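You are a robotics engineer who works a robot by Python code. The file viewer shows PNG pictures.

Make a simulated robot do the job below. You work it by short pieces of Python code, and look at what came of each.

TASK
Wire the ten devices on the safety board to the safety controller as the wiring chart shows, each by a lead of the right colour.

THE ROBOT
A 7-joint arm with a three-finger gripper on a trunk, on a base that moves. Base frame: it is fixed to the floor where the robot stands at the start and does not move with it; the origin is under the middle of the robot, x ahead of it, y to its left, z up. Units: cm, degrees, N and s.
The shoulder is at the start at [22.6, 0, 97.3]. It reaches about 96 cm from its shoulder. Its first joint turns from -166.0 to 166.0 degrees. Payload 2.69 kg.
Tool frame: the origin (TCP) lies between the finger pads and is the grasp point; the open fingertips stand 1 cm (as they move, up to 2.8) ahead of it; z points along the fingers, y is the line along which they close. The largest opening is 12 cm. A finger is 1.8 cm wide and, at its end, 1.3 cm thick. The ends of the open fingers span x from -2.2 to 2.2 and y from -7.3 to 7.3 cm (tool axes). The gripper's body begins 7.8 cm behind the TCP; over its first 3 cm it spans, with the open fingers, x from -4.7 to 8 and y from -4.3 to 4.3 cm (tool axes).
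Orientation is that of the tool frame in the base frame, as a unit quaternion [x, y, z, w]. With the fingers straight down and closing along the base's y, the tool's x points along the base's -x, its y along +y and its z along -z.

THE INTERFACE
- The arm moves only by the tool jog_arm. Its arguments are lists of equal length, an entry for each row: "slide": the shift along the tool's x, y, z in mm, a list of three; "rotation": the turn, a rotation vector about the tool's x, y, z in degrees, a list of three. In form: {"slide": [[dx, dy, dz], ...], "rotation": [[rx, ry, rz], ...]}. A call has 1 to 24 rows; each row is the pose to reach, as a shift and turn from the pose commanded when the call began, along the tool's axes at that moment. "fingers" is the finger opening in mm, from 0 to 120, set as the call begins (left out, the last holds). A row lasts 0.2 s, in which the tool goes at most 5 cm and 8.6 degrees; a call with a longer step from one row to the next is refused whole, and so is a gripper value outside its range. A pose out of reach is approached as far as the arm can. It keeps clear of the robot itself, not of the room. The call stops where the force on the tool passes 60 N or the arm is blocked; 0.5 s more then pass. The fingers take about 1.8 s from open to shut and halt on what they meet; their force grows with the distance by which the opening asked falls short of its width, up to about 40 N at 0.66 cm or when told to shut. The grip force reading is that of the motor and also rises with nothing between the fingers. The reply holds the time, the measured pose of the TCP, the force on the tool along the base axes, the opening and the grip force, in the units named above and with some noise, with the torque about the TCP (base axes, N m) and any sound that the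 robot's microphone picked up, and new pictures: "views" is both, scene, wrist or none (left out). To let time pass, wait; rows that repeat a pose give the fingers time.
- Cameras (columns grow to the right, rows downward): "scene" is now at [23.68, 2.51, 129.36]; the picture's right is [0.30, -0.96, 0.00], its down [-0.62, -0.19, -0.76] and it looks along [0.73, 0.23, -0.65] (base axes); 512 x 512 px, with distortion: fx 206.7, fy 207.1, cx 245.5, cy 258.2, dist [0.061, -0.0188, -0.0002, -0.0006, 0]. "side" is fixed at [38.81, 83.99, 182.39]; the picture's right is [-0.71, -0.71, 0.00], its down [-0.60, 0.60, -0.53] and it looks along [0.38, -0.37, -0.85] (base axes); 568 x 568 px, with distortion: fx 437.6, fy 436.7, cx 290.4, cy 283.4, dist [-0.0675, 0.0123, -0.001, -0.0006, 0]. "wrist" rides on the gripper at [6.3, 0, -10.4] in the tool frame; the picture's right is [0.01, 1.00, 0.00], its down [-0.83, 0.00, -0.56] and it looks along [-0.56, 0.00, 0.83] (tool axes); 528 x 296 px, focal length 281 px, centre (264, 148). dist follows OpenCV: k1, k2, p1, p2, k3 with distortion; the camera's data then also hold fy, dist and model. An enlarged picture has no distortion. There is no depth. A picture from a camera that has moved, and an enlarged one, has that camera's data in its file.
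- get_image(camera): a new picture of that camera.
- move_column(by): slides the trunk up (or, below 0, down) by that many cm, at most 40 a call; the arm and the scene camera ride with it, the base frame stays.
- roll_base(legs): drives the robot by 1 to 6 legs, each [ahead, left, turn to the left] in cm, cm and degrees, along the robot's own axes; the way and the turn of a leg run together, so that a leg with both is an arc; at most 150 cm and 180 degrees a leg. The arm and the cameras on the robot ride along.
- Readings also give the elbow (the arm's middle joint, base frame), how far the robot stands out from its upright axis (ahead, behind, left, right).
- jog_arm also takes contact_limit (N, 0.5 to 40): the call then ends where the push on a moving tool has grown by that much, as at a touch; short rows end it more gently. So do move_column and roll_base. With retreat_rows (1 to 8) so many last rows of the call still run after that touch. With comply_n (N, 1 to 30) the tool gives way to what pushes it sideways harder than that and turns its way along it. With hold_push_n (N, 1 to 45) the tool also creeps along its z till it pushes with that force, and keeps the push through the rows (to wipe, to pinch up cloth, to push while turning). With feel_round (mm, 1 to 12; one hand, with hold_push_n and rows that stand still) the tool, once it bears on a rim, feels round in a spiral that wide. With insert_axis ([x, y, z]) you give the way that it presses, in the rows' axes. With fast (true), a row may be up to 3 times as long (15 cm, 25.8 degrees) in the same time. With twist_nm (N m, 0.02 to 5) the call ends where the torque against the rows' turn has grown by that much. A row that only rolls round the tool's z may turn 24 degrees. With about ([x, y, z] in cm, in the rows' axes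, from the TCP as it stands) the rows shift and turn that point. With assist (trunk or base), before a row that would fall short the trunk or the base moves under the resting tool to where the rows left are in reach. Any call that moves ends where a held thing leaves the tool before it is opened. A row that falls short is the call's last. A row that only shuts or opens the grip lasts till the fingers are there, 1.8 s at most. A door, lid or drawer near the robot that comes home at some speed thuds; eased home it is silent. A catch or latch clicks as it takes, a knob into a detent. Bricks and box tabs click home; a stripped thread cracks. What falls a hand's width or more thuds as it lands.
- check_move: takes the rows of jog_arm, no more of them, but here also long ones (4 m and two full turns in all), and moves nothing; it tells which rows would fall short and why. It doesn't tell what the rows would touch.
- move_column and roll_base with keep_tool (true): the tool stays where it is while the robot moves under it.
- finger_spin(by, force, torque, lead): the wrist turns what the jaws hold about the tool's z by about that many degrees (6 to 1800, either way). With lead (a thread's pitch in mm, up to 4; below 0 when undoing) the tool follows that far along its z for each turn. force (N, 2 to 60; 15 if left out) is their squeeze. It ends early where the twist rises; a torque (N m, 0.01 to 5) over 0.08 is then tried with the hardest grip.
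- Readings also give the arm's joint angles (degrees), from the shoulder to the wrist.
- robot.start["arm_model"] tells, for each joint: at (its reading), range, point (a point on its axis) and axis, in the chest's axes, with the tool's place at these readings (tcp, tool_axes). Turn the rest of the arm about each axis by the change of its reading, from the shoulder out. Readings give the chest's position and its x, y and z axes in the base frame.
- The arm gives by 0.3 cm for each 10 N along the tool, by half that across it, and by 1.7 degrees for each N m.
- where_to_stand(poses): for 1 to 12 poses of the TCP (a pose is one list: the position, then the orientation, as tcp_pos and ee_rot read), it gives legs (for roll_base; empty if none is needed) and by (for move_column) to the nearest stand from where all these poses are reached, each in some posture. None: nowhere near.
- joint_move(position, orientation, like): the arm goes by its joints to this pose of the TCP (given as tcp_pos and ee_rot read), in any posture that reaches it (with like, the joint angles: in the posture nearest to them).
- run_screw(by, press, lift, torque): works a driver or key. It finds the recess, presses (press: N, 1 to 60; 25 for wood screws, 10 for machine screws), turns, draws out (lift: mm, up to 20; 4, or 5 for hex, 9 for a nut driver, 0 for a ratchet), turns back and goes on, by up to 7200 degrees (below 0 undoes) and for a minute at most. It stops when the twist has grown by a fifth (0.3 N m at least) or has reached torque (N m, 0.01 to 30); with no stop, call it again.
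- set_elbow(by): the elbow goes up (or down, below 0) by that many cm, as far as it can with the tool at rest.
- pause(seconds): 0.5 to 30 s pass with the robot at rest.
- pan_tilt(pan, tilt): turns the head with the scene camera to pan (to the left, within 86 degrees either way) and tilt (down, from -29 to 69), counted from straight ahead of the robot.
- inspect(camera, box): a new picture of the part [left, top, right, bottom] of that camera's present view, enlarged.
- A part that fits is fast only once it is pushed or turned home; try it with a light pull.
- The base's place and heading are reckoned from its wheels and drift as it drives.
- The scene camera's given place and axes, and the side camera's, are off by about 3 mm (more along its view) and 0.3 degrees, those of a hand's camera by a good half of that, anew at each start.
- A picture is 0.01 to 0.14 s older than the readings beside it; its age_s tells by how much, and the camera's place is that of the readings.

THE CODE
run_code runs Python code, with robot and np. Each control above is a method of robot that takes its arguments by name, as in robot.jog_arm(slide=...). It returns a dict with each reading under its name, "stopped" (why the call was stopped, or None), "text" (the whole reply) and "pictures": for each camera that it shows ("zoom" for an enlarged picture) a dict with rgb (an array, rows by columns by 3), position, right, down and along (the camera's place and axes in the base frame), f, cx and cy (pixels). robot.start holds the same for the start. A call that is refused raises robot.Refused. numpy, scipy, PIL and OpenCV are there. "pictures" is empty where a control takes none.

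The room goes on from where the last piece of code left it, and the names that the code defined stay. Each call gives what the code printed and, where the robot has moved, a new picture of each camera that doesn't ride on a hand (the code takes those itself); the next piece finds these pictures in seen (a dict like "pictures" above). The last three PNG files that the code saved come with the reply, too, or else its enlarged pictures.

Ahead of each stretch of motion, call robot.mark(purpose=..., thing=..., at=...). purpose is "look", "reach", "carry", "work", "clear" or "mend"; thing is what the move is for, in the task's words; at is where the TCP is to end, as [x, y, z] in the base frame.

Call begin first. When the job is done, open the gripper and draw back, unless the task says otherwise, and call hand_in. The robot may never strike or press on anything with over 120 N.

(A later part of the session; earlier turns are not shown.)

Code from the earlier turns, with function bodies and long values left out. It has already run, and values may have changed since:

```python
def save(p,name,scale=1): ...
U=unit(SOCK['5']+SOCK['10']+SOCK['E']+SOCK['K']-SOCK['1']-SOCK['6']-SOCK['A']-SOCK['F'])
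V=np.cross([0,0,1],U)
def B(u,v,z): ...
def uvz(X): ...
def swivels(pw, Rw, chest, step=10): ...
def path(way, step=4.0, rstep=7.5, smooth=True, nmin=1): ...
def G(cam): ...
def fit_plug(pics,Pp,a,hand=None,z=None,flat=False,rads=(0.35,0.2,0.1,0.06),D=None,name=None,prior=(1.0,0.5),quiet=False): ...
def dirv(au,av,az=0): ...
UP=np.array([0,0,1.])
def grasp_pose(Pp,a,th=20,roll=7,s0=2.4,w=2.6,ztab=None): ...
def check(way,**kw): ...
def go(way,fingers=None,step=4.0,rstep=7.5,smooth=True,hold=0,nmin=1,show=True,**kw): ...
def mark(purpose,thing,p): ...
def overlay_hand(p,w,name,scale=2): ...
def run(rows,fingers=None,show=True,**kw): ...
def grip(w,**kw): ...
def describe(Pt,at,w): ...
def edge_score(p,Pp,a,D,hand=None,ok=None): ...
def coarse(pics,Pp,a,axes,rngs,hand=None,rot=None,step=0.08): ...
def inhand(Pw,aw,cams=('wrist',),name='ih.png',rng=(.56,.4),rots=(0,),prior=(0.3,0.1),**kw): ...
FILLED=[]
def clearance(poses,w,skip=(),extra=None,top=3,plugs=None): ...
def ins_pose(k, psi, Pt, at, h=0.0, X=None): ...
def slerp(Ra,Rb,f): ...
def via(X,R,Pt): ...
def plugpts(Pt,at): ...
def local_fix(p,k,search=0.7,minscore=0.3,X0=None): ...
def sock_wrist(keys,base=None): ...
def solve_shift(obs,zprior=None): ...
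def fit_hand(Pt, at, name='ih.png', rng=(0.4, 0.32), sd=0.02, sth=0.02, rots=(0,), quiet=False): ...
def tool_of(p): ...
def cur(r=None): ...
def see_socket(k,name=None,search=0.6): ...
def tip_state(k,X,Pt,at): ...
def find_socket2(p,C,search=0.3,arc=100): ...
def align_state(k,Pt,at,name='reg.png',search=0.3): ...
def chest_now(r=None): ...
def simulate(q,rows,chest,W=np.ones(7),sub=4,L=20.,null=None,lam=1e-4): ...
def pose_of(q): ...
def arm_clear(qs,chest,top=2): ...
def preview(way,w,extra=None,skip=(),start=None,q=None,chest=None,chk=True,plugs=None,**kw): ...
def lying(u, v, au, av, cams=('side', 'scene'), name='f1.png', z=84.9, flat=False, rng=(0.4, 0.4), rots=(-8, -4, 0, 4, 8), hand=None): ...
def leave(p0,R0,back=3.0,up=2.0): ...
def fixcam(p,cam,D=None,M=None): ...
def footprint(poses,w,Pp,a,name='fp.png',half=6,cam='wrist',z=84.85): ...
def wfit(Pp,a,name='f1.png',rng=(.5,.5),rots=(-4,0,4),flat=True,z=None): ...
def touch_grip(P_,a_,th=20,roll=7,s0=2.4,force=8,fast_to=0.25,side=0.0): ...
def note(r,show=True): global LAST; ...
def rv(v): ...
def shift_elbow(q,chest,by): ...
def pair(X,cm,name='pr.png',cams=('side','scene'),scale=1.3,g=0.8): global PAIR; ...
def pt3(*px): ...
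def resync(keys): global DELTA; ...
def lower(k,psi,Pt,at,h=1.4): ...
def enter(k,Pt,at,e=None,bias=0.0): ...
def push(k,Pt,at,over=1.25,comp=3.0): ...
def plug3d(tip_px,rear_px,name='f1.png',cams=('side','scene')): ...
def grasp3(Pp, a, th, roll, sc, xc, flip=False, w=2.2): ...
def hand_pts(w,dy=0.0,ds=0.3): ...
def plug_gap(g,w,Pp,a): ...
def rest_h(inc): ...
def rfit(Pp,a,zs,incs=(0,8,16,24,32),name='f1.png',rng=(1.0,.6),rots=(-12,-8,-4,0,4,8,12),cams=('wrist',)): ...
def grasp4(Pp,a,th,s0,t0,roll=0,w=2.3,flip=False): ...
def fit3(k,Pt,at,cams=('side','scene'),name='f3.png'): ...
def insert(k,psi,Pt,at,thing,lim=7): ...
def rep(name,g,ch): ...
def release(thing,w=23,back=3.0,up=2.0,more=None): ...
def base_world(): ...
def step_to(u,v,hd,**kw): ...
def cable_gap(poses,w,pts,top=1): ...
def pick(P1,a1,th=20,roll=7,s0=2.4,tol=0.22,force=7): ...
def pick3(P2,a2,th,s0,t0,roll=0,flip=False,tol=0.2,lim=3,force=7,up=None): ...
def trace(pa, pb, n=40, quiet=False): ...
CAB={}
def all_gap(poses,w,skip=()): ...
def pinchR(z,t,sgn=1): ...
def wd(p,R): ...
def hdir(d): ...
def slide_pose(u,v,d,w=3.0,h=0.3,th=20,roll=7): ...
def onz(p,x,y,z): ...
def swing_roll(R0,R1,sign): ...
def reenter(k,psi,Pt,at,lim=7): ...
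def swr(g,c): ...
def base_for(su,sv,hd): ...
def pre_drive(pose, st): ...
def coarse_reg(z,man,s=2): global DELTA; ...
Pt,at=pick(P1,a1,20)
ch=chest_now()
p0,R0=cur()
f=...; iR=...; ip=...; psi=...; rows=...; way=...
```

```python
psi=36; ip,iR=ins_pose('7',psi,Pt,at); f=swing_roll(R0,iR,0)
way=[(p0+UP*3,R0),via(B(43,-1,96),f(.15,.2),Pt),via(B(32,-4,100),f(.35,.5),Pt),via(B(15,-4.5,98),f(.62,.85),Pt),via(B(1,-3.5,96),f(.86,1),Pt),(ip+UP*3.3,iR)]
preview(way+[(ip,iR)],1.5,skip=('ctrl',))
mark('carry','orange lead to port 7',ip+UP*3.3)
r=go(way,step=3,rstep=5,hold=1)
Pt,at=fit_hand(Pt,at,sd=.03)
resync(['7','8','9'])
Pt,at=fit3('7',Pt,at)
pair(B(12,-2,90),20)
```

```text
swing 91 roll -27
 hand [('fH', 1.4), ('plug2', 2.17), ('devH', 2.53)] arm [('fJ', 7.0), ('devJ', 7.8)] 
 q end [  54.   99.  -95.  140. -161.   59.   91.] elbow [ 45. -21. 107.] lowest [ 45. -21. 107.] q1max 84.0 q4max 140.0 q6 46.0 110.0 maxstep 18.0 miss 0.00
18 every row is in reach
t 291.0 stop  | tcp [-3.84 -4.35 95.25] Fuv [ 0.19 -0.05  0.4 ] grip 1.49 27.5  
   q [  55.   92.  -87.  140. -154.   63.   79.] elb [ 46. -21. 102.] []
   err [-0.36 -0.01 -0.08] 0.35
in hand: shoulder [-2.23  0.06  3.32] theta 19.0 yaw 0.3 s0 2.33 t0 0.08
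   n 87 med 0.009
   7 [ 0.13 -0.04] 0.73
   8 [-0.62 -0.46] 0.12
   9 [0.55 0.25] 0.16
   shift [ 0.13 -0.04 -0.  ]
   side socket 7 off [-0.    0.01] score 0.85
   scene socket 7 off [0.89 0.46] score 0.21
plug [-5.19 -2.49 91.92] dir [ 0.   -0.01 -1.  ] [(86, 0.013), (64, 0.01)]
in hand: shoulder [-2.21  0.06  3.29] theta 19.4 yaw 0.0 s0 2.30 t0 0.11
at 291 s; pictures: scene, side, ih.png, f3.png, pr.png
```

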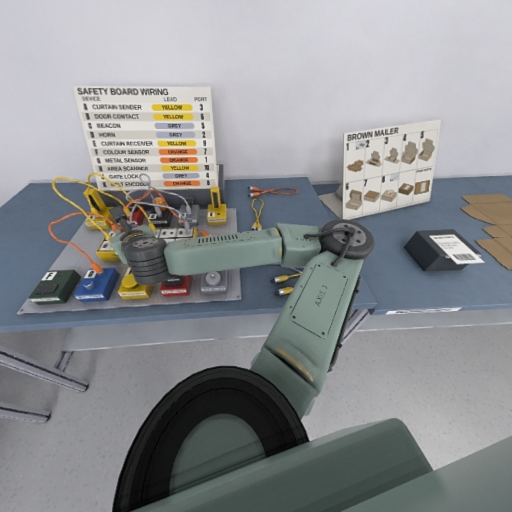

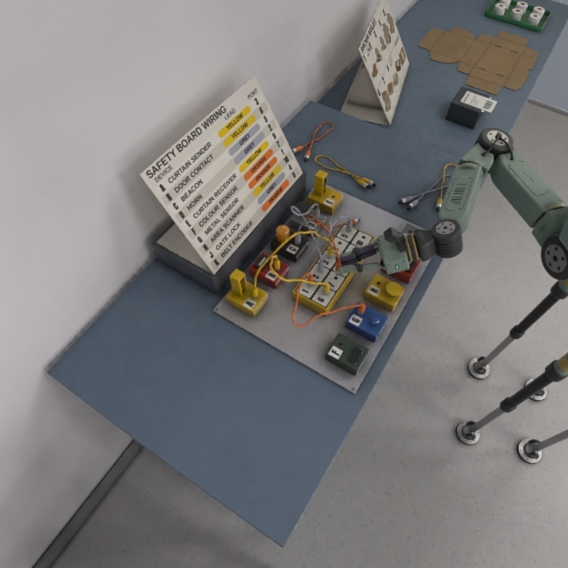

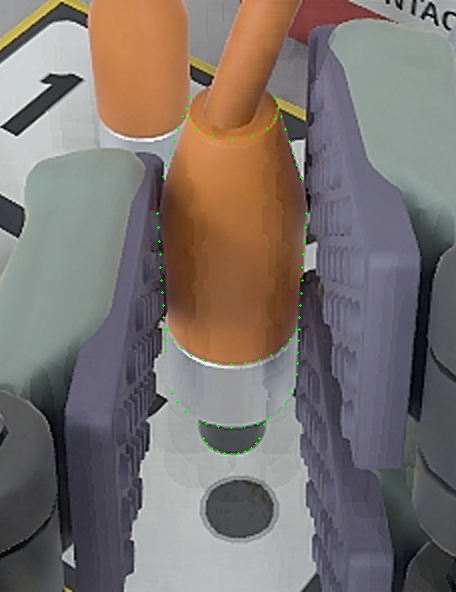

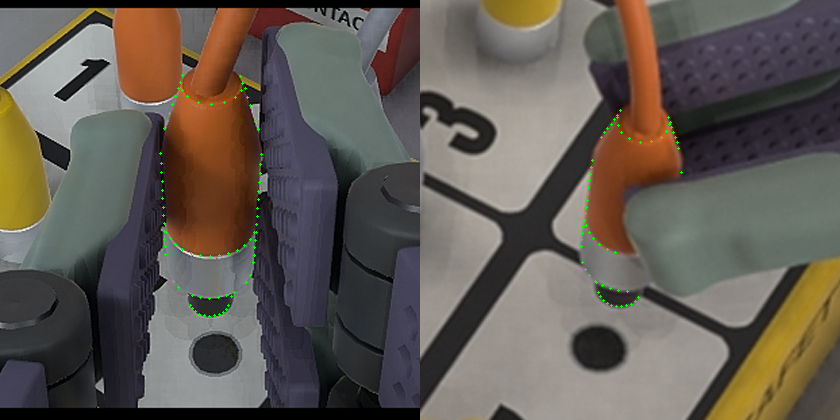

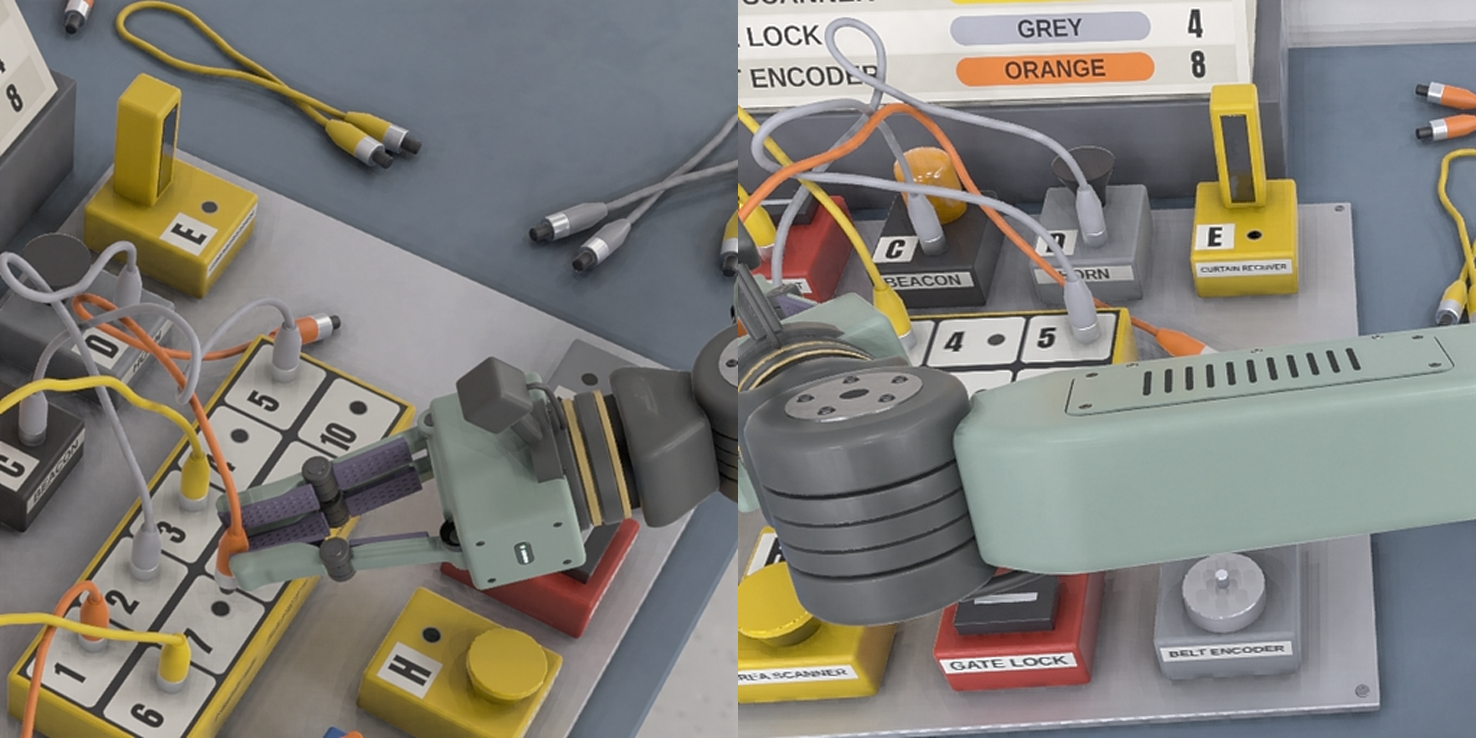

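```python
g=ins_pose('7',psi,Pt,at); print(clearance([g],1.5))
ok=insert('7',psi,Pt,at,'orange lead into port 7'); print(ok,FILLED)
pair(B(8,3,93),15)
```

```text
[('ctrl', 0.2), ('fH', 1.3), ('plug2', 2.15)]
t 294.7 stop stopped in row 15: the force on the tool changed by as much as was ask | tcp [-3.92 -4.09 92.65] Fuv [0.82 0.42 1.  ] grip 1.49 27.3  
   q [  55.   89.  -91.  140. -160.   63.   79.] elb [ 46. -21. 100.] []
   shoulder - socket [-0.21  0.03  0.54]
t 297.3 stop  | tcp [-3.87 -4.18 92.02] Fuv [-1.61  0.59 -2.  ] grip 1.49 28.0 HEARD snap 
   q [  55.   88.  -92.  140. -160.   63.   78.] elb [ 45. -21. 100.] []
   shoulder - socket [-0.14  0.02 -0.15] lean [ 0.22 -0.18]
True ['A', 'C', '5', '2', 'D', '1', 'G', 'B', '6', '3', '7']
at 297 s; pictures: scene, side, pr.png
```

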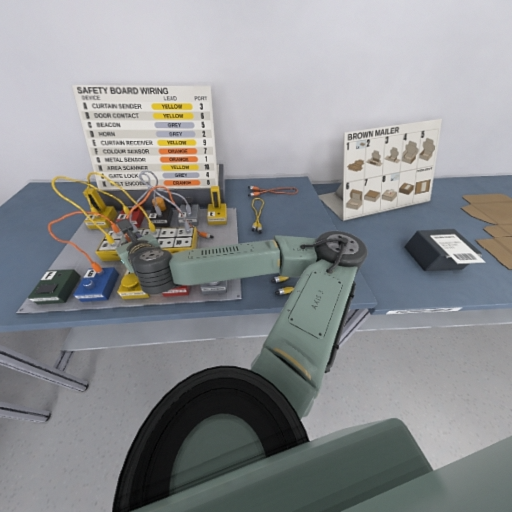

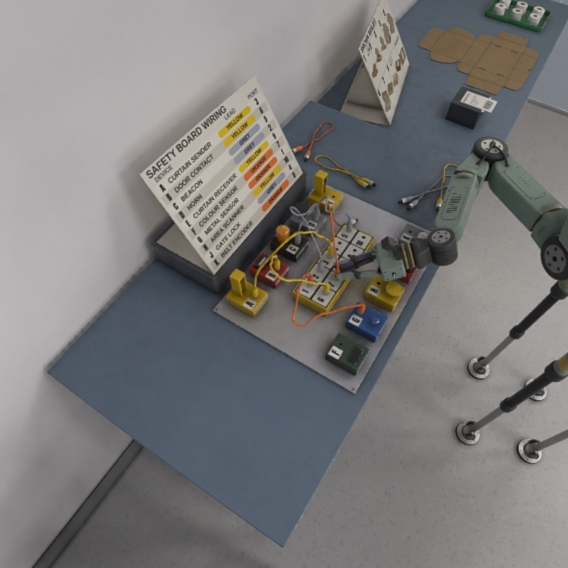

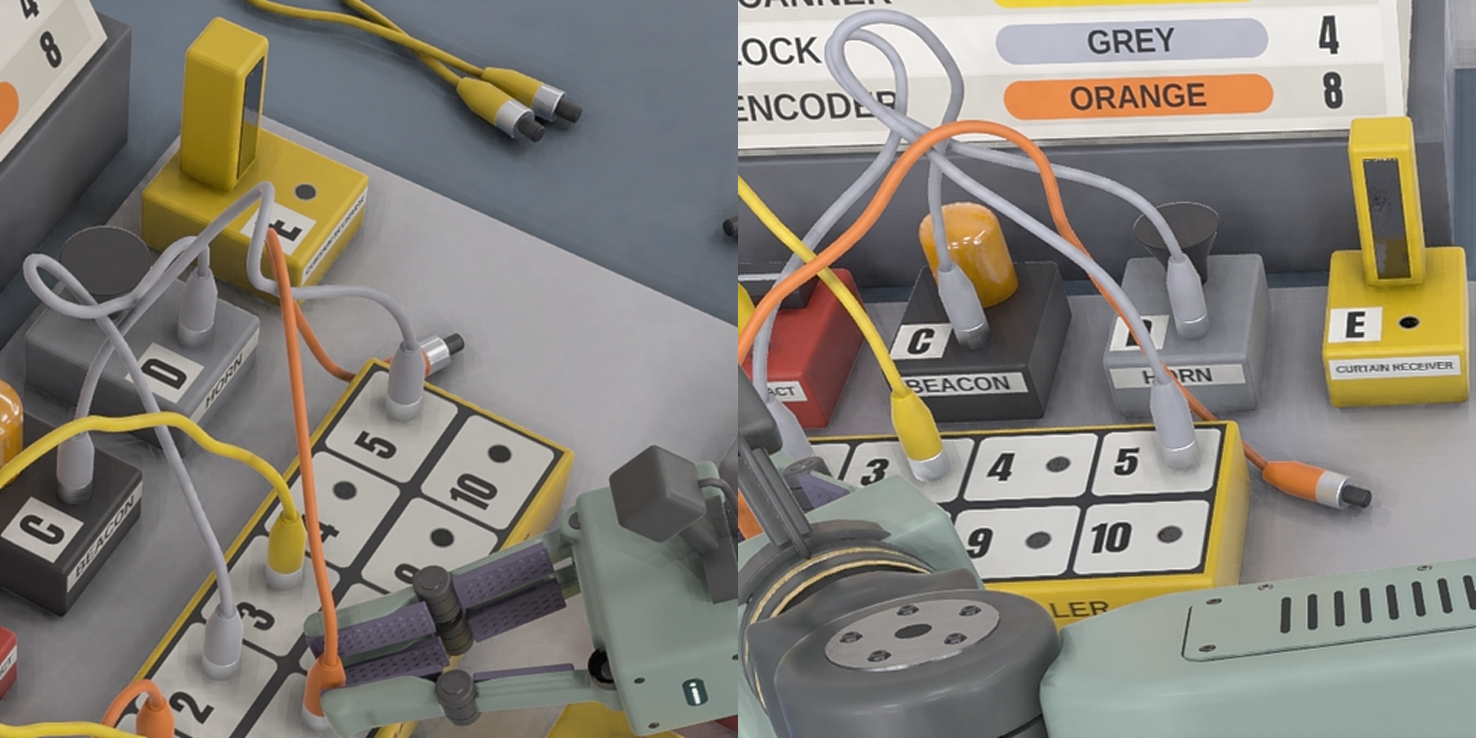

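```python
CAB['O3']=trace([(330,660),(318,560),(305,420),(290,310),(272,232),(290,290),(320,355),(350,377)],[(700,430),(770,305),(850,235),(920,150),(975,125),(1040,160),(1080,250),(1160,365)])
Xs=pt3((445,350),(1340,490))
P2,a2=lying(*uvz(Xs)[:2],.85,-.52,z=85.52,rots=(-12,-8,-4,0,4,8,12))
print(uvz(P2-a2*4.03))
for th in (20,15,10,5):
    for roll in (7,0):
        g=grasp_pose(P2,a2,th,roll,2.4,2.3); print(th,roll,clearance([g,(g[0]+UP*3,g[1])],2.3,skip=('board',)),all_gap([g,(g[0]+UP*3,g[1])],2.3,skip=('O3',)))
```

```text
len 28.7 [(-6, -2, 95), (-4, -1, 97), (-2, 1, 98), (0, 2, 100), (2, 4, 101), (4, 6, 102), (6, 7, 101), (7, 7, 98), (8, 6, 95), (9, 6, 92)]
[16.52  3.13 85.98] [0.0, 0.0]
plug [16.75  3.4  85.53] dir [ 0.89 -0.45  0.01] [(84, 0.013), (96, 0.013)]
[13.15  5.2  85.48]
20 7 [('ctrl', -0.83), ('plug5', -0.7), ('table', 0.64)] [(-0.2, 'C5', [0.1, -1.8, -7.8]), (0.6, 'D2', [8.7, 2.2, -13.9])]
20 0 [('plug5', -0.65), ('ctrl', -0.63), ('table', 0.6)] [(-0.2, 'C5', [2.6, -3.7, -8.4]), (0.2, 'D2', [8.3, 2.0, -9.5])]
15 7 [('ctrl', -0.64), ('plug5', -0.57), ('table', 0.53)] [(-0.2, 'C5', [4.5, -1.6, -9.3]), (1.4, 'D2', [9.3, 2.8, -12.4])]
15 0 [('plug5', -0.67), ('ctrl', -0.42), ('table', 0.6)] [(-0.1, 'C5', [0.8, -3.4, -5.5]), (0.5, 'D2', [8.8, 1.8, -12.1])]
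10 7 [('ctrl', -0.46), ('plug5', -0.21), ('table', 0.43)] [(-0.2, 'C5', [2.7, -2.5, -10.3]), (2.1, 'D2', [9.7, 3.5, -10.9])]
10 0 [('ctrl', -0.25), ('plug5', -0.22), ('table', 0.6)] [(-0.2, 'C5', [2.0, -3.1, -7.9]), (1.0, 'D2', [9.0, 2.5, -10.7])]
5 7 [('ctrl', -0.28), ('table', 0.32), ('plug5', 0.39)] [(-0.2, 'C5', [2.7, -1.8, -7.8]), (2.7, 'D2', [9.7, 4.2, -9.4])]
5 0 [('ctrl', -0.02), ('plug5', 0.43), ('table', 0.6)] [(-0.0, 'C5', [2.8, -3.0, -7.7]), (1.6, 'D2', [9.0, 3.2, -9.3])]
at 297 s; pictures: f1.png
```

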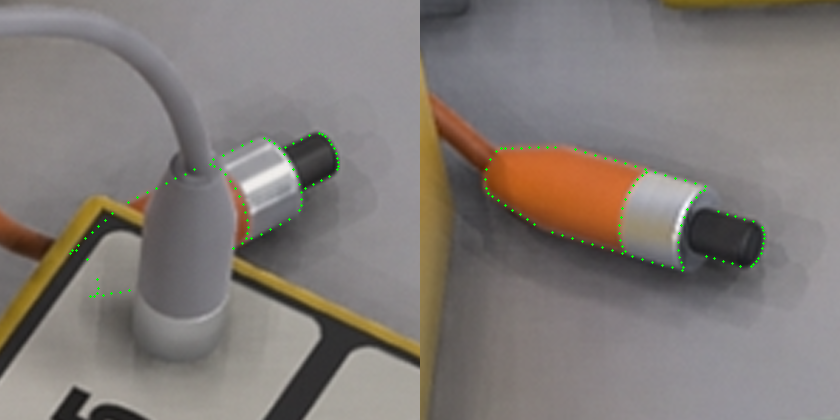

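```python
CAB['O3']=np.vstack([CAB['O3'],[B(10.2,5.9,89.8),B(11.2,5.7,88),B(12.2,5.5,86.6)]])
print([tuple(uvz(y).round(1).tolist()) for y in CAB['O3'][20::2]])
pair(B(13,4,88),6)
C2=P2-a2*2.45
for hd in (-27,-18,-10):
  for th in (12,8,4):
    for roll in (0,-4):
        a=hdir(hd); g=grasp_pose(C2+a*2.45,a,th,roll,2.45,2.3) if roll>=0 else grasp4(C2+a*2.45,a,th,2.45,0.6-2.2*np.sin(np.radians(th)),-roll,2.3)
        print(hd,th,roll,round(g[1][2,1],2),clearance([g,(g[0]+UP*3,g[1])],2.3,skip=('table',)),cable_gap([g],2.3,CAB['O3'][:40]))
```

```text
[(3.9, 5.8, 101.9), (5.1, 6.7, 101.6), (6.0, 7.2, 100.6), (6.7, 7.3, 99.3), (7.0, 7.0, 97.9), (7.2, 6.7, 96.5), (7.6, 6.5, 95.1), (8.1, 6.3, 93.7), (8.7, 6.1, 92.4), (9.3, 5.7, 91.1), (10.2, 5.9, 89.8), (12.2, 5.5, 86.6)]
-27 12 0 0.0 [('plug5', -0.49), ('ctrl', -0.41), ('board', -0.05)] (np.float64(0.2), array([ 5. , -1.4, -9.3]))
-27 12 -4 0.07 [('plug5', -0.6), ('ctrl', -0.5), ('board', 0.18)] (np.float64(0.5), array([  5.2,  -0.2, -12.5]))
-27 8 0 0.0 [('ctrl', -0.21), ('plug5', -0.07), ('board', -0.05)] (np.float64(0.1), array([  6.6,  -1.5, -13.9]))
-27 8 -4 0.07 [('ctrl', -0.3), ('plug5', -0.08), ('board', 0.11)] (np.float64(-0.1), array([  6.3,  -0.1, -12.5]))
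-27 4 0 -0.0 [('board', -0.05), ('ctrl', -0.02), ('plug5', 0.49)] (np.float64(0.1), array([  7.9,  -1.8, -14.1]))
-27 4 -4 0.07 [('ctrl', -0.12), ('board', 0.02), ('plug5', 0.46)] (np.float64(0.4), array([  8.2,  -1.1, -14.5]))
-18 12 0 0.0 [('ctrl', -0.17), ('board', -0.05), ('plug5', -0.05)] (np.float64(0.4), array([ 5.1, -0.2, -9.3]))
-18 12 -4 0.07 [('ctrl', -0.2), ('plug5', -0.03), ('board', 0.18)] (np.float64(0.5), array([ 5.1,  0.5, -9.1]))
-18 8 0 0.0 [('board', -0.05), ('ctrl', 0.03), ('plug5', 0.49)] (np.float64(-0.1), array([  6.1,   0. , -11. ]))
-18 8 -4 0.07 [('ctrl', -0.04), ('board', 0.11), ('plug5', 0.5)] (np.float64(0.2), array([  6.3,   1.2, -12.4]))
-18 4 0 0.0 [('board', -0.05), ('ctrl', 0.2), ('plug5', 1.03)] (np.float64(0.1), array([  8. ,  -0.3, -14. ]))
-18 4 -4 0.07 [('board', 0.02), ('ctrl', 0.11), ('plug5', 1.04)] (np.float64(0.3), array([  8.3,   0.5, -14.3]))
-10 12 0 0.0 [('board', -0.05), ('ctrl', 0.08), ('plug5', 0.4)] (np.float64(0.4), array([  5.1,   1.3, -12.5]))
-10 12 -4 0.07 [('ctrl', 0.04), ('board', 0.18), ('plug5', 0.41)] (np.float64(0.4), array([ 5.1,  1.6, -9.3]))
-10 8 0 0.0 [('board', -0.05), ('ctrl', 0.26), ('plug5', 0.93)] (np.float64(0.0), array([  6.2,   1.4, -12.5]))
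-10 8 -4 0.07 [('board', 0.11), ('ctrl', 0.17), ('plug5', 0.94)] (np.float64(0.1), array([ 6. ,  1.6, -9.3]))
-10 4 0 0.0 [('board', -0.05), ('ctrl', 0.41), ('plug5', 1.48)] (np.float64(0.4), array([  7.9,   1. , -13.9]))
-10 4 -4 0.07 [('board', 0.02), ('ctrl', 0.33), ('plug5', 1.48)] (np.float64(0.1), array([  8.3,   1.9, -14.1]))
at 297 s; pictures: pr.png
```

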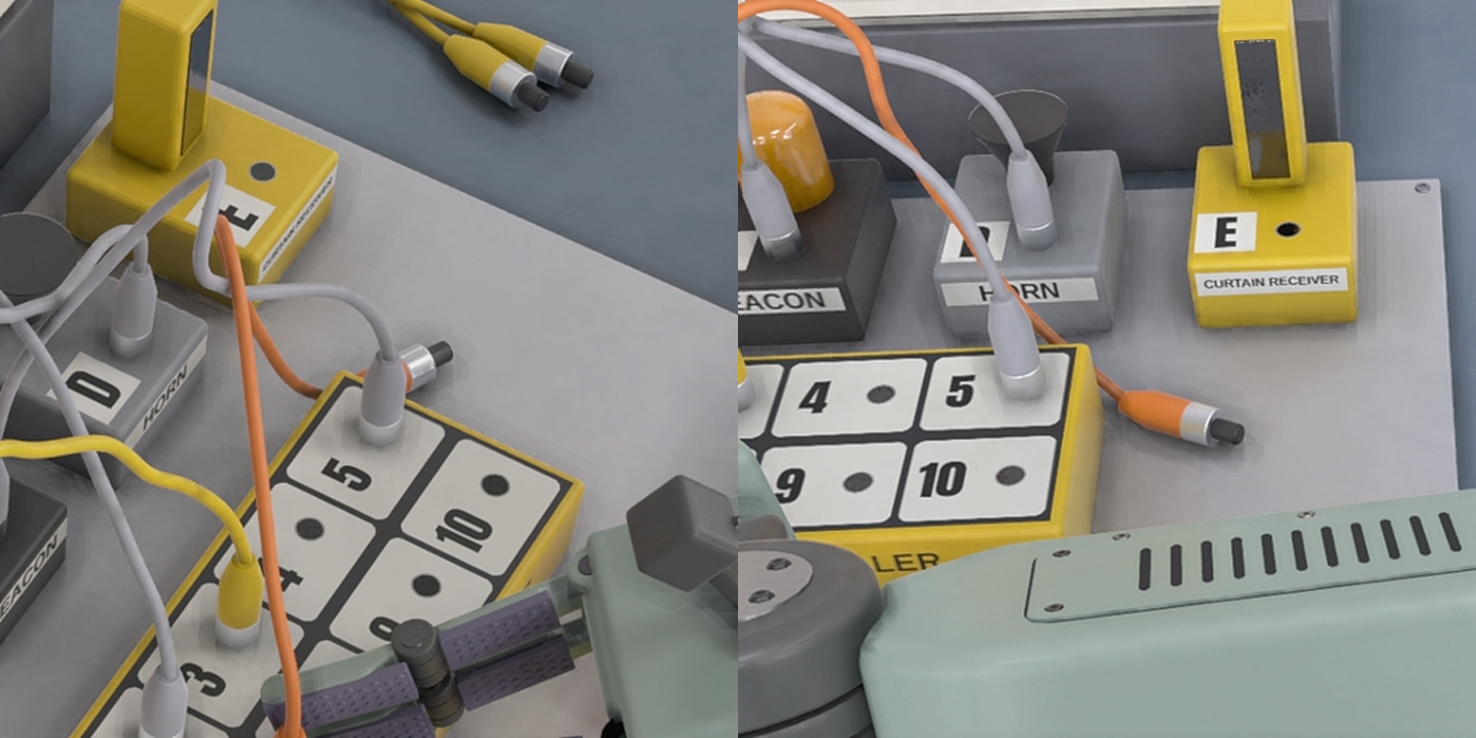

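```python
ch=chest_now(); a=hdir(-4); g=grasp_pose(C2+a*2.45,a,10,2,2.45,2.8)
print(clearance([g,(g[0]+UP*3,g[1])],2.8,skip=('table',)),cable_gap([g,(g[0]+UP*3,g[1])],2.8,CAB['O3'][:40]),all_gap([g],2.8,skip=('O3',)))
Pt_=g[1].T@(C2+a*2.45-g[0]); at_=g[1].T@a
for psi in (0,10,20,30,40,50):
    gi=ins_pose('F',psi,Pt_,at_); print(psi,swr(gi,ch),clearance([gi],1.5),all_gap([gi,(gi[0]+UP*4,gi[1])],2.3),[(s,np.round(q[[0,3,4,5,6]]).astype(int).tolist()) for s,q in swivels(gi[0],gi[1],ch) if q[5]>0 and s in(60,80)])
```

```text
[('board', -0.03), ('ctrl', 0.26), ('plug5', 0.87)] (np.float64(0.2), array([  7.8,   1.3, -12.6])) [(-0.1, 'C5', [2.7, -1.1, -7.8]), (3.3, 'D2', [4.4, 7.2, -7.2])]
0 50..50 [('devF', 0.28), ('fF', 0.48), ('devG', 2.72)] [(5.1, 'G1', [1.8, 6.3, 6.4]), (11.5, 'B6', [3.9, 9.8, 11.8])] []
10 50..60 [('devF', 0.28), ('fF', 0.51), ('devG', 1.8)] [(4.8, 'G1', [2.2, 5.6, 6.7]), (11.3, 'B6', [3.8, 11.3, 10.1])] [(60, [-7, 121, -145, 112, 128])]
20 50..70 [('devF', 0.28), ('fF', 0.62), ('devG', 1.5)] [(4.6, 'G1', [2.3, 5.9, 6.1]), (11.2, 'B6', [3.7, 12.3, 8.3])] [(60, [0, 128, -154, 104, 126])]
30 50..60 [('devF', 0.28), ('fF', 1.02), ('fG', 1.12)] [(4.4, 'G1', [1.3, 7.9, -1.2]), (11.1, 'B6', [3.4, 13.2, 6.2])] [(60, [8, 133, -163, 94, 123])]
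40 - [('devF', 0.28), ('fG', 0.4), ('devG', 1.23)] [(3.3, 'G1', [0.6, 7.4, -3.3]), (11.1, 'B6', [3.1, 13.8, 4.0])] []
50 - [('devG', -0.05), ('devF', 0.28), ('fG', 0.38)] [(2.1, 'G1', [0.5, 6.3, -4.3]), (10.7, 'B6', [2.0, 14.0, 0.8])] []
at 297 s; pictures: none, as the robot has not moved
```

```python
for hd in (0,6,12):
  for th in (12,15,18,20):
    a=hdir(hd); w_=2*(0.78/np.cos(np.radians(hd+27))+0.92*np.tan(np.radians(hd+27)))+0.3
    g=grasp_pose(C2+a*2.4,a,th,4,2.4,w_); Pt_=g[1].T@(C2+a*2.4-g[0]); at_=g[1].T@a
    print(hd,th,round(w_,1),clearance([g,(g[0]+UP*3,g[1])],w_,skip=('table','board')),cable_gap([g,(g[0]+UP*3,g[1])],w_,CAB['O3'][:40]),[swr(ins_pose('F',ps,Pt_,at_),ch) for ps in (10,15,20,25,30)] if hd==0 else '')
```

```text
0 12 3.0 [('ctrl', 0.34), ('plug5', 0.83), ('devD', 2.49)] (np.float64(0.1), array([  8.2,   1.7, -12.8])) ['50..60', '50..80', '50..70', '50..70', '50..60']
0 15 3.0 [('ctrl', 0.14), ('plug5', 0.43), ('devD', 2.47)] (np.float64(0.5), array([  8. ,   1.2, -13.1])) ['50..70', '50..80', '50..80', '50..80', '50..70']
0 18 3.0 [('ctrl', -0.02), ('plug5', 0.05), ('plug3', 2.44)] (np.float64(0.4), array([  3.3,   3.7, -12.8])) ['50..70', '50..80', '50..90', '50..80', '60..80']
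0 20 3.0 [('plug5', -0.2), ('ctrl', -0.08), ('plug3', 2.05)] (np.float64(-0.1), array([  2.8,   3.7, -12.8])) ['50..70', '50..90', '50..90', '60..90', '60..90']
6 12 3.4 [('ctrl', 0.59), ('plug5', 1.18), ('devE', 2.48)] (np.float64(0.7), array([  8.8,   2.4, -12.6])) 
6 15 3.4 [('ctrl', 0.39), ('plug5', 0.82), ('devE', 2.5)] (np.float64(0.4), array([  8.6,   1.9, -12.8])) 
6 18 3.4 [('ctrl', 0.21), ('plug5', 0.49), ('devE', 2.52)] (np.float64(0.2), array([  3. ,   4.5, -12.3])) 
6 20 3.4 [('ctrl', 0.1), ('plug5', 0.29), ('plug3', 2.22)] (np.float64(-0.2), array([  2.6,   4.3, -11.6])) 
12 12 3.8 [('ctrl', 0.61), ('plug5', 1.49), ('devE', 2.09)] (np.float64(1.1), array([ 3.6,  2.6, -4. ])) 
12 15 3.8 [('ctrl', 0.57), ('plug5', 1.35), ('devE', 2.11)] (np.float64(0.8), array([ 3.3,  2.6, -4. ])) 
12 18 3.8 [('ctrl', 0.5), ('plug5', 1.08), ('devE', 2.13)] (np.float64(0.2), array([ 3. ,  4.4, -9.7])) 
12 20 3.8 [('ctrl', 0.38), ('plug5', 0.93), ('devE', 2.15)] (np.float64(-0.1), array([ 2.7,  4.2, -9.1]))
at 297 s; pictures: none, as the robot has not moved
```

```python
a=hdir(6); g=grasp_pose(C2+a*2.4,a,15,4,2.4,3.4)
p0,R0=cur(); lv=leave(p0,R0,3.5,2.5); f=swing_roll(R0,g[1],0)
way=lv+[(B(5,-8,99),f(.35,.3)),(B(15,-2,101),f(.8,.8)),(g[0]+UP*8+U*1.0,g[1]),(g[0]+UP*3.4,g[1])]
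preview(way+[g],3.4,skip=('plug7','board','table'))
rows=path([(p0,R0)]+way); print(len(rows),[(k,cable_gap(rows[2:],3.4,CAB[k][:40])) for k in ('O3','C5','D2')])
```

```text
swing 75 roll -70
 hand [('ctrl', 0.39), ('plug5', 0.83), ('devE', 2.48)] arm [('fK', 8.9), ('pinK', 9.1)] 
 q end [ 42. 112. -97.  92. -80.  92. -36.] elbow [ 37. -19. 114.] lowest [ 47. -23. 101.] q1max 70.0 q4max 146.0 q6 60.0 98.0 maxstep 13.0 miss 0.00
17 every row is in reach
16 [('O3', (np.float64(0.3), array([  8.5,   2. , -12.5]))), ('C5', (np.float64(0.7), array([ 4.8,  1.8, -8.4]))), ('D2', (np.float64(4.1), array([ 3.2,  8.1, -1.6])))]
at 297 s; pictures: scene, side
```

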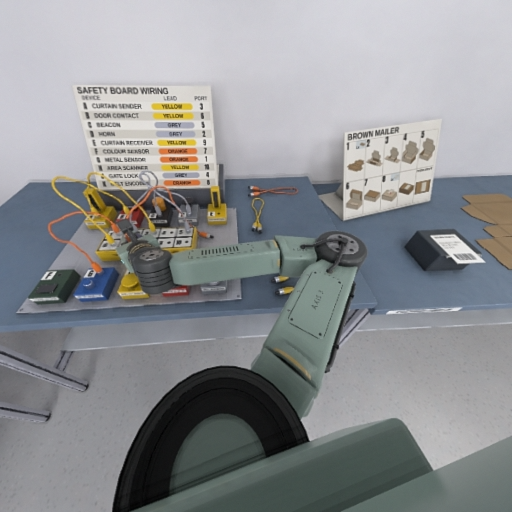

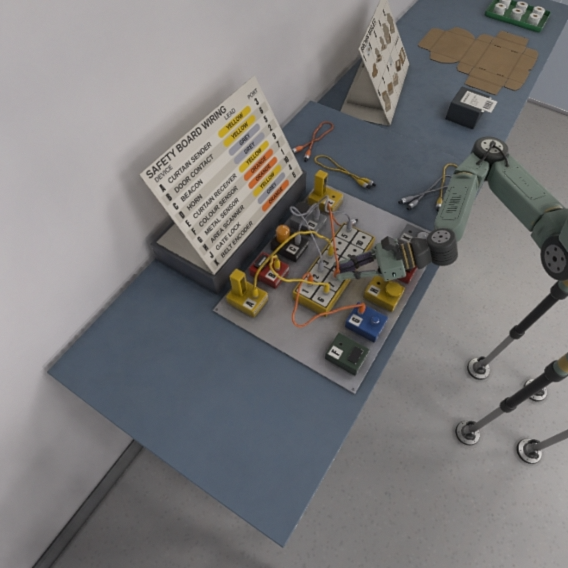

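```python
way=[lv[0],(lv[1][0],f(.08,.05))]+way[2:]
print(clearance([cur()],3.4,skip=('plug7','ctrl')))
release('orange lead in port 7',34,3.5,2.5)
mark('reach','free plug of the orange lead in port 7',g[0])
r=go(way,step=3.2,hold=1)
P3,a3=wfit(P2,a2,rng=(1.0,1.0),rots=(-10,-5,0,5,10))
print((P3-P2)@np.c_[U,V,UP]); save(G('wrist'),'w.png',2); pair(B(11,4,92),11)
```

```text
[('fH', 1.23), ('plug6', 1.83), ('plug2', 1.84)]
t 301.9 stop  | tcp [14.02  4.36 91.32] Fuv [0.09 0.39 0.4 ] grip 3.4 0.1  
   q [ 42. 108. -89.  91. -84. 100. -36.] elb [ 37. -19. 113.] []
   err [-0.16  0.05 -0.09] 0.49
plug [16.86  3.55 85.5 ] dir [ 0.9  -0.43 -0.  ] [(63, 0.014)]
[ 0.11  0.15 -0.03]
at 302 s; pictures: scene, side, f1.png, w.png, pr.png
```

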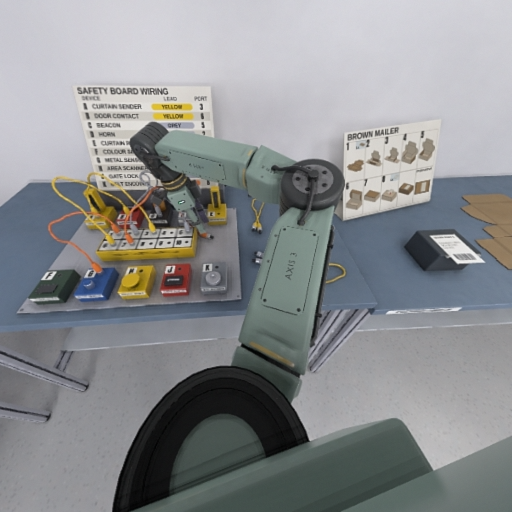

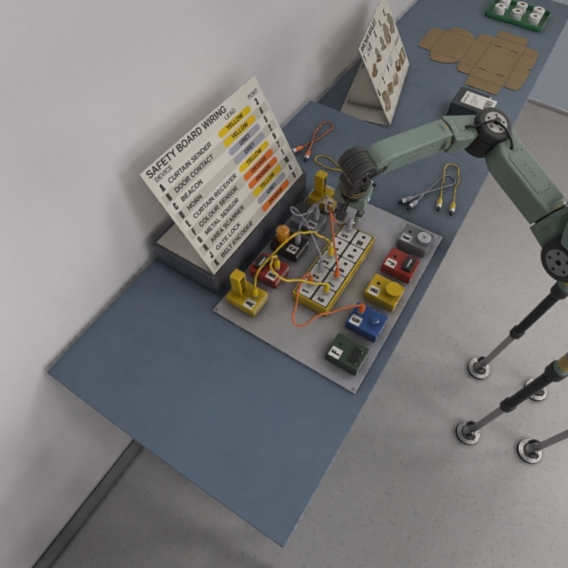

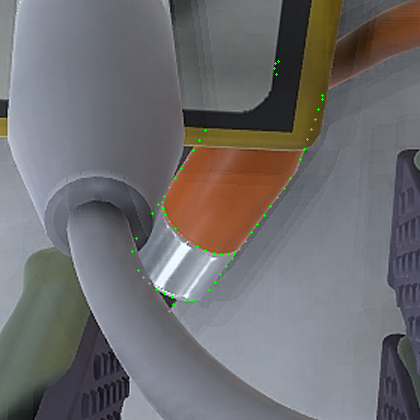

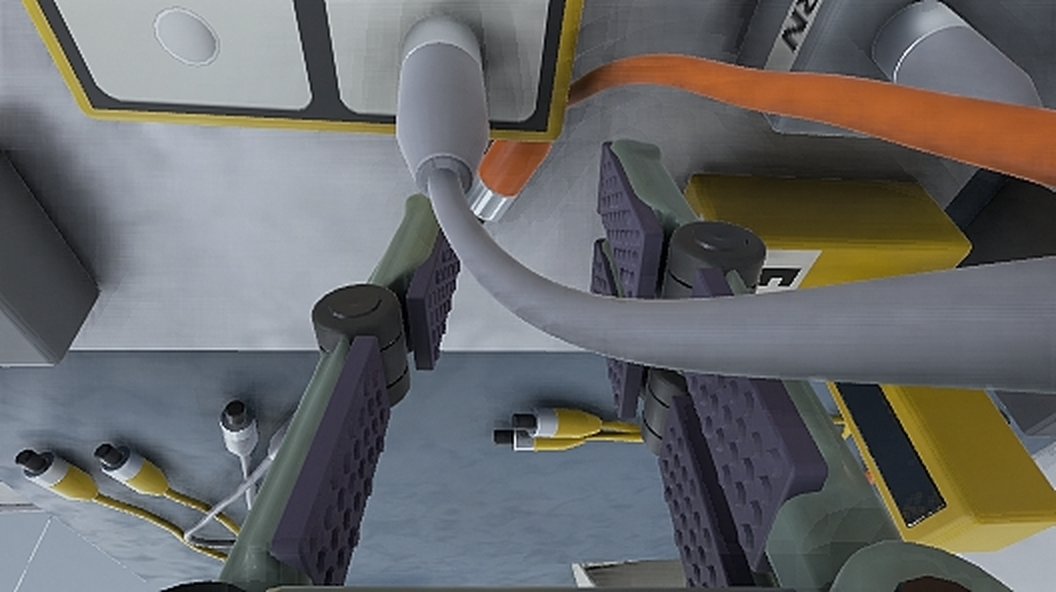

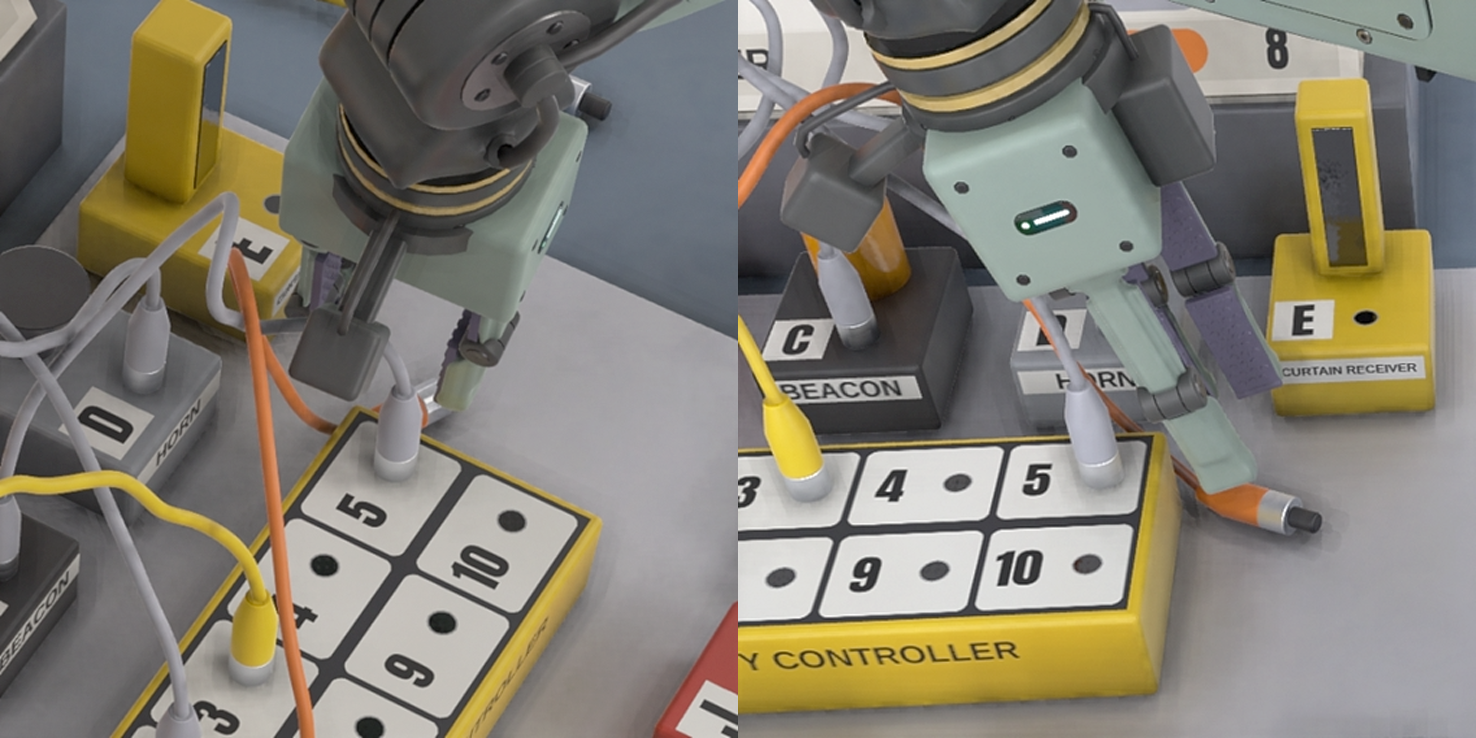

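```python
C3=P3-a3*2.4; a=hdir(6)
Pt,at=touch_grip(C3+a*2.4,a,15,4,2.4,fast_to=0.3)
hp,hR=cur(); P4,a4=lying(*uvz(P2)[:2],.89,-.45,cams=('scene',),z=85.52,hand=(hp,hR,3.5),rng=(.8,.8),rots=(-10,-5,0,5,10))
describe(hR.T@(P4-hp),hR.T@a4,3.4)
save(G('wrist'),'w.png',2); pair(B(13,4,89),7)
```

```text
touch: True at [-0.02 -0.41  0.1 ] F [-0.4, 0.3, 0.4]
plug [16.76  3.5  85.52] dir [ 0.91 -0.42 -0.04] [(62, 0.007)]
in hand: shoulder [-1.94 -0.91  3.05] theta 15.3 yaw -30.8 s0 2.15 t0 0.22
at 305 s; pictures: scene, side, f1.png, w.png, pr.png
```

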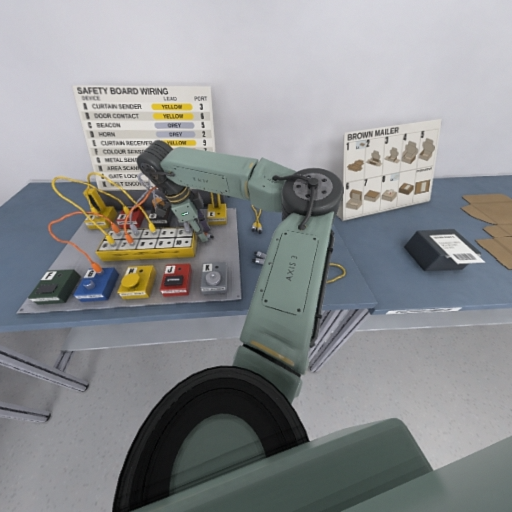

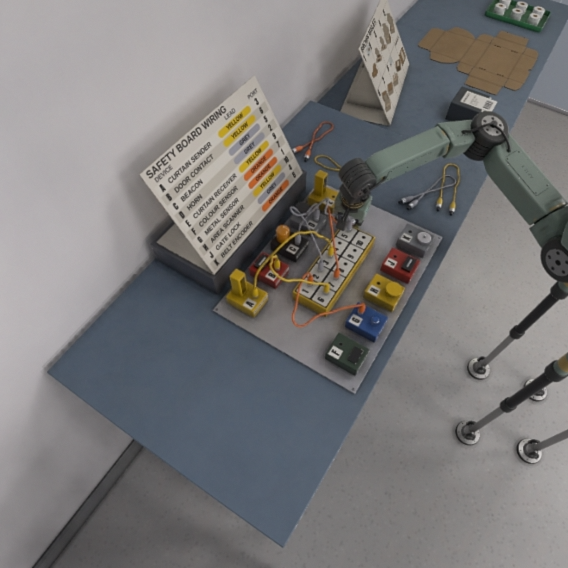

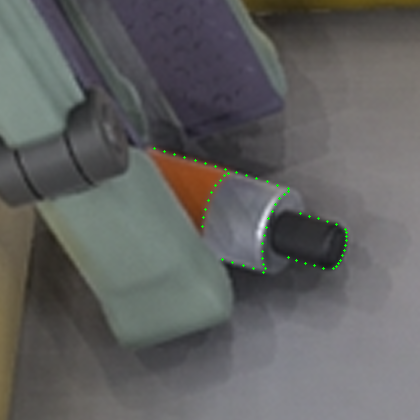

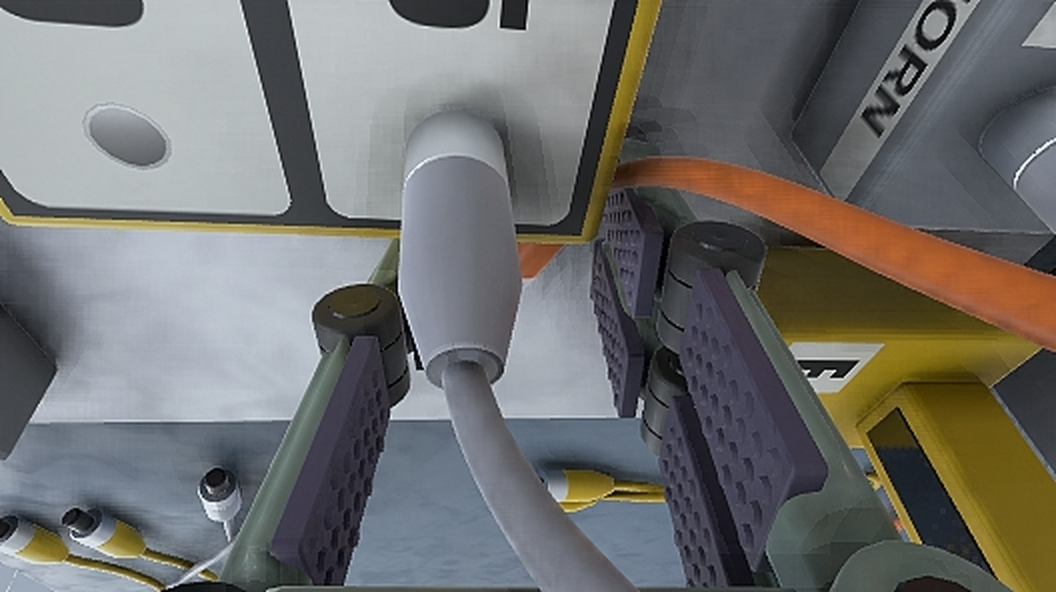

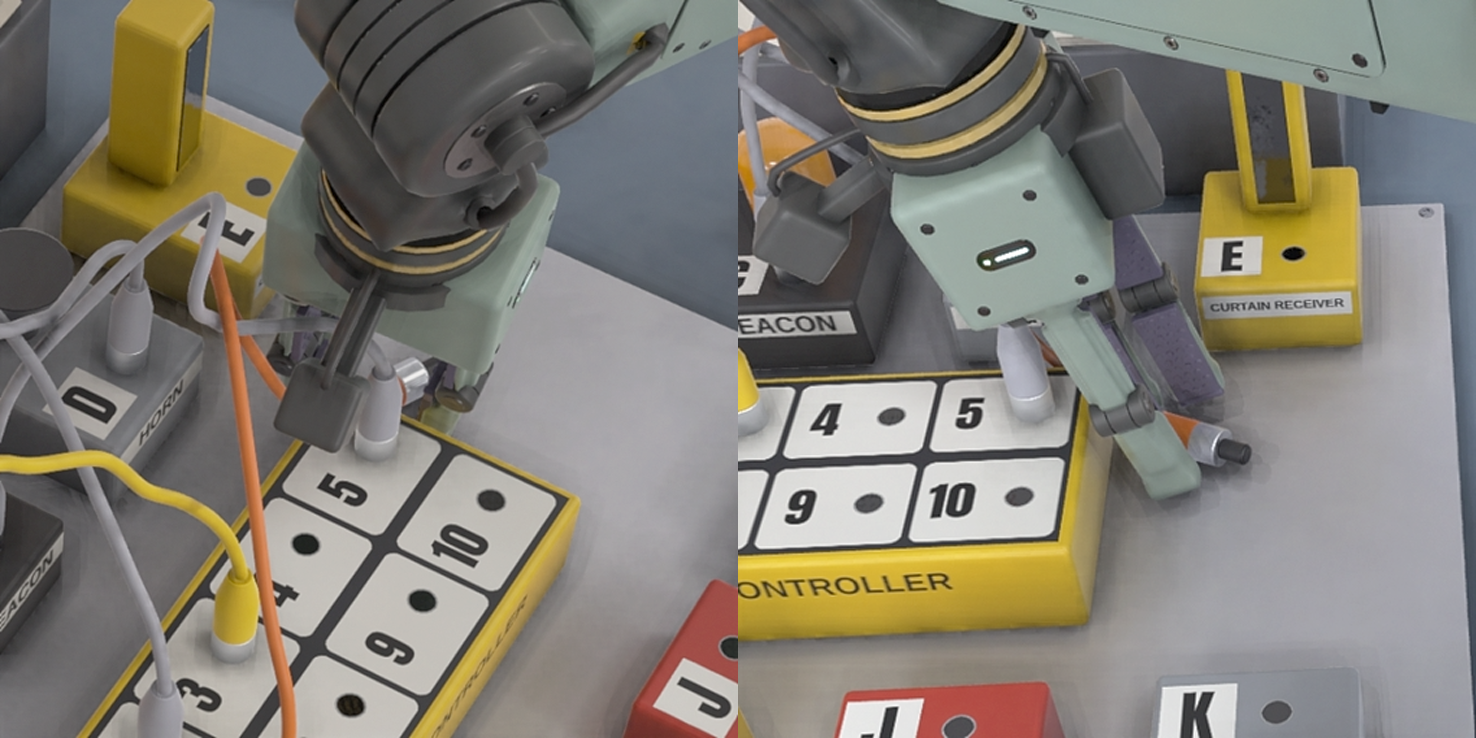

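```python
for dv in (0,0.8,1.2,1.5):
    for du in (0,0.2):
        print(dv,du,[clearance([(hp+V*dv+U*du,hR)],w_,skip=('table','board'),top=2) for w_ in (3.4,2.4,1.5)])
```

```text
0 0 [[('ctrl', 0.41), ('plug5', 1.11)], [('ctrl', -0.05), ('plug5', 0.86)], [('ctrl', -0.48), ('plug5', 0.72)]]
0 0.2 [[('ctrl', 0.41), ('plug5', 1.29)], [('ctrl', -0.05), ('plug5', 1.05)], [('ctrl', -0.48), ('plug5', 0.92)]]
0.8 0 [[('ctrl', 0.57), ('plug5', 0.86)], [('ctrl', 0.54), ('plug5', 0.75)], [('ctrl', 0.26), ('plug5', 0.69)]]
0.8 0.2 [[('ctrl', 0.76), ('plug5', 1.06)], [('ctrl', 0.71), ('plug5', 0.94)], [('ctrl', 0.26), ('plug5', 0.88)]]
1.2 0 [[('ctrl', 0.57), ('plug5', 0.82)], [('ctrl', 0.54), ('plug5', 0.72)], [('ctrl', 0.53), ('plug5', 0.76)]]
1.2 0.2 [[('ctrl', 0.76), ('plug5', 1.01)], [('ctrl', 0.72), ('plug5', 0.91)], [('ctrl', 0.66), ('plug5', 0.95)]]
1.5 0 [[('ctrl', 0.57), ('plug5', 0.76)], [('ctrl', 0.54), ('plug5', 0.76)], [('ctrl', 0.53), ('plug5', 0.74)]]
1.5 0.2 [[('ctrl', 0.76), ('plug5', 0.96)], [('ctrl', 0.72), ('plug5', 0.95)], [('ctrl', 0.71), ('plug5', 0.93)]]
at 305 s; pictures: none, as the robot has not moved
```

```python
r=run([(hp+V*1.3*x+UP*0.06,hR) for x in (.35,.7,1)],contact_limit=4)
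grip(18)
hp,hR=cur(); Pe=hp+hR@np.array([-2.3,0,3.2]); Pe[2]=85.52
P4,a4=lying(*uvz(Pe)[:2],1,0.03,cams=('scene',),z=85.52,hand=(hp,hR,1.9),rng=(.8,.6),rots=(-15,-10,-5,0,5,10))
describe(hR.T@(P4-hp),hR.T@a4,1.8)
save(G('wrist'),'w.png',2); pair(B(15,5,87),5)
```

```text
t 306.0 stop  | tcp [13.98  5.5  88.04] Fuv [ 0.51 -0.02 -0.7 ] grip 3.4 0.1  
   q [ 41. 106. -92.  90. -87.  98. -37.] elb [ 37. -18. 111.] []
t 307.0 stop  | tcp [13.98  5.5  88.04] Fuv [ 0.98 -0.65  0.6 ] grip 1.78 0.1  
   q [ 41. 106. -92.  90. -87.  98. -37.] elb [ 37. -18. 111.] []
plug [16.48  5.58 85.52] dir [ 0.99  0.1  -0.  ] [(54, 0.011)]
in hand: shoulder [-1.84 -0.34  3.1 ] theta 15.2 yaw -0.4 s0 1.89 t0 0.06
at 307 s; pictures: scene, side, f1.png, w.png, pr.png
```

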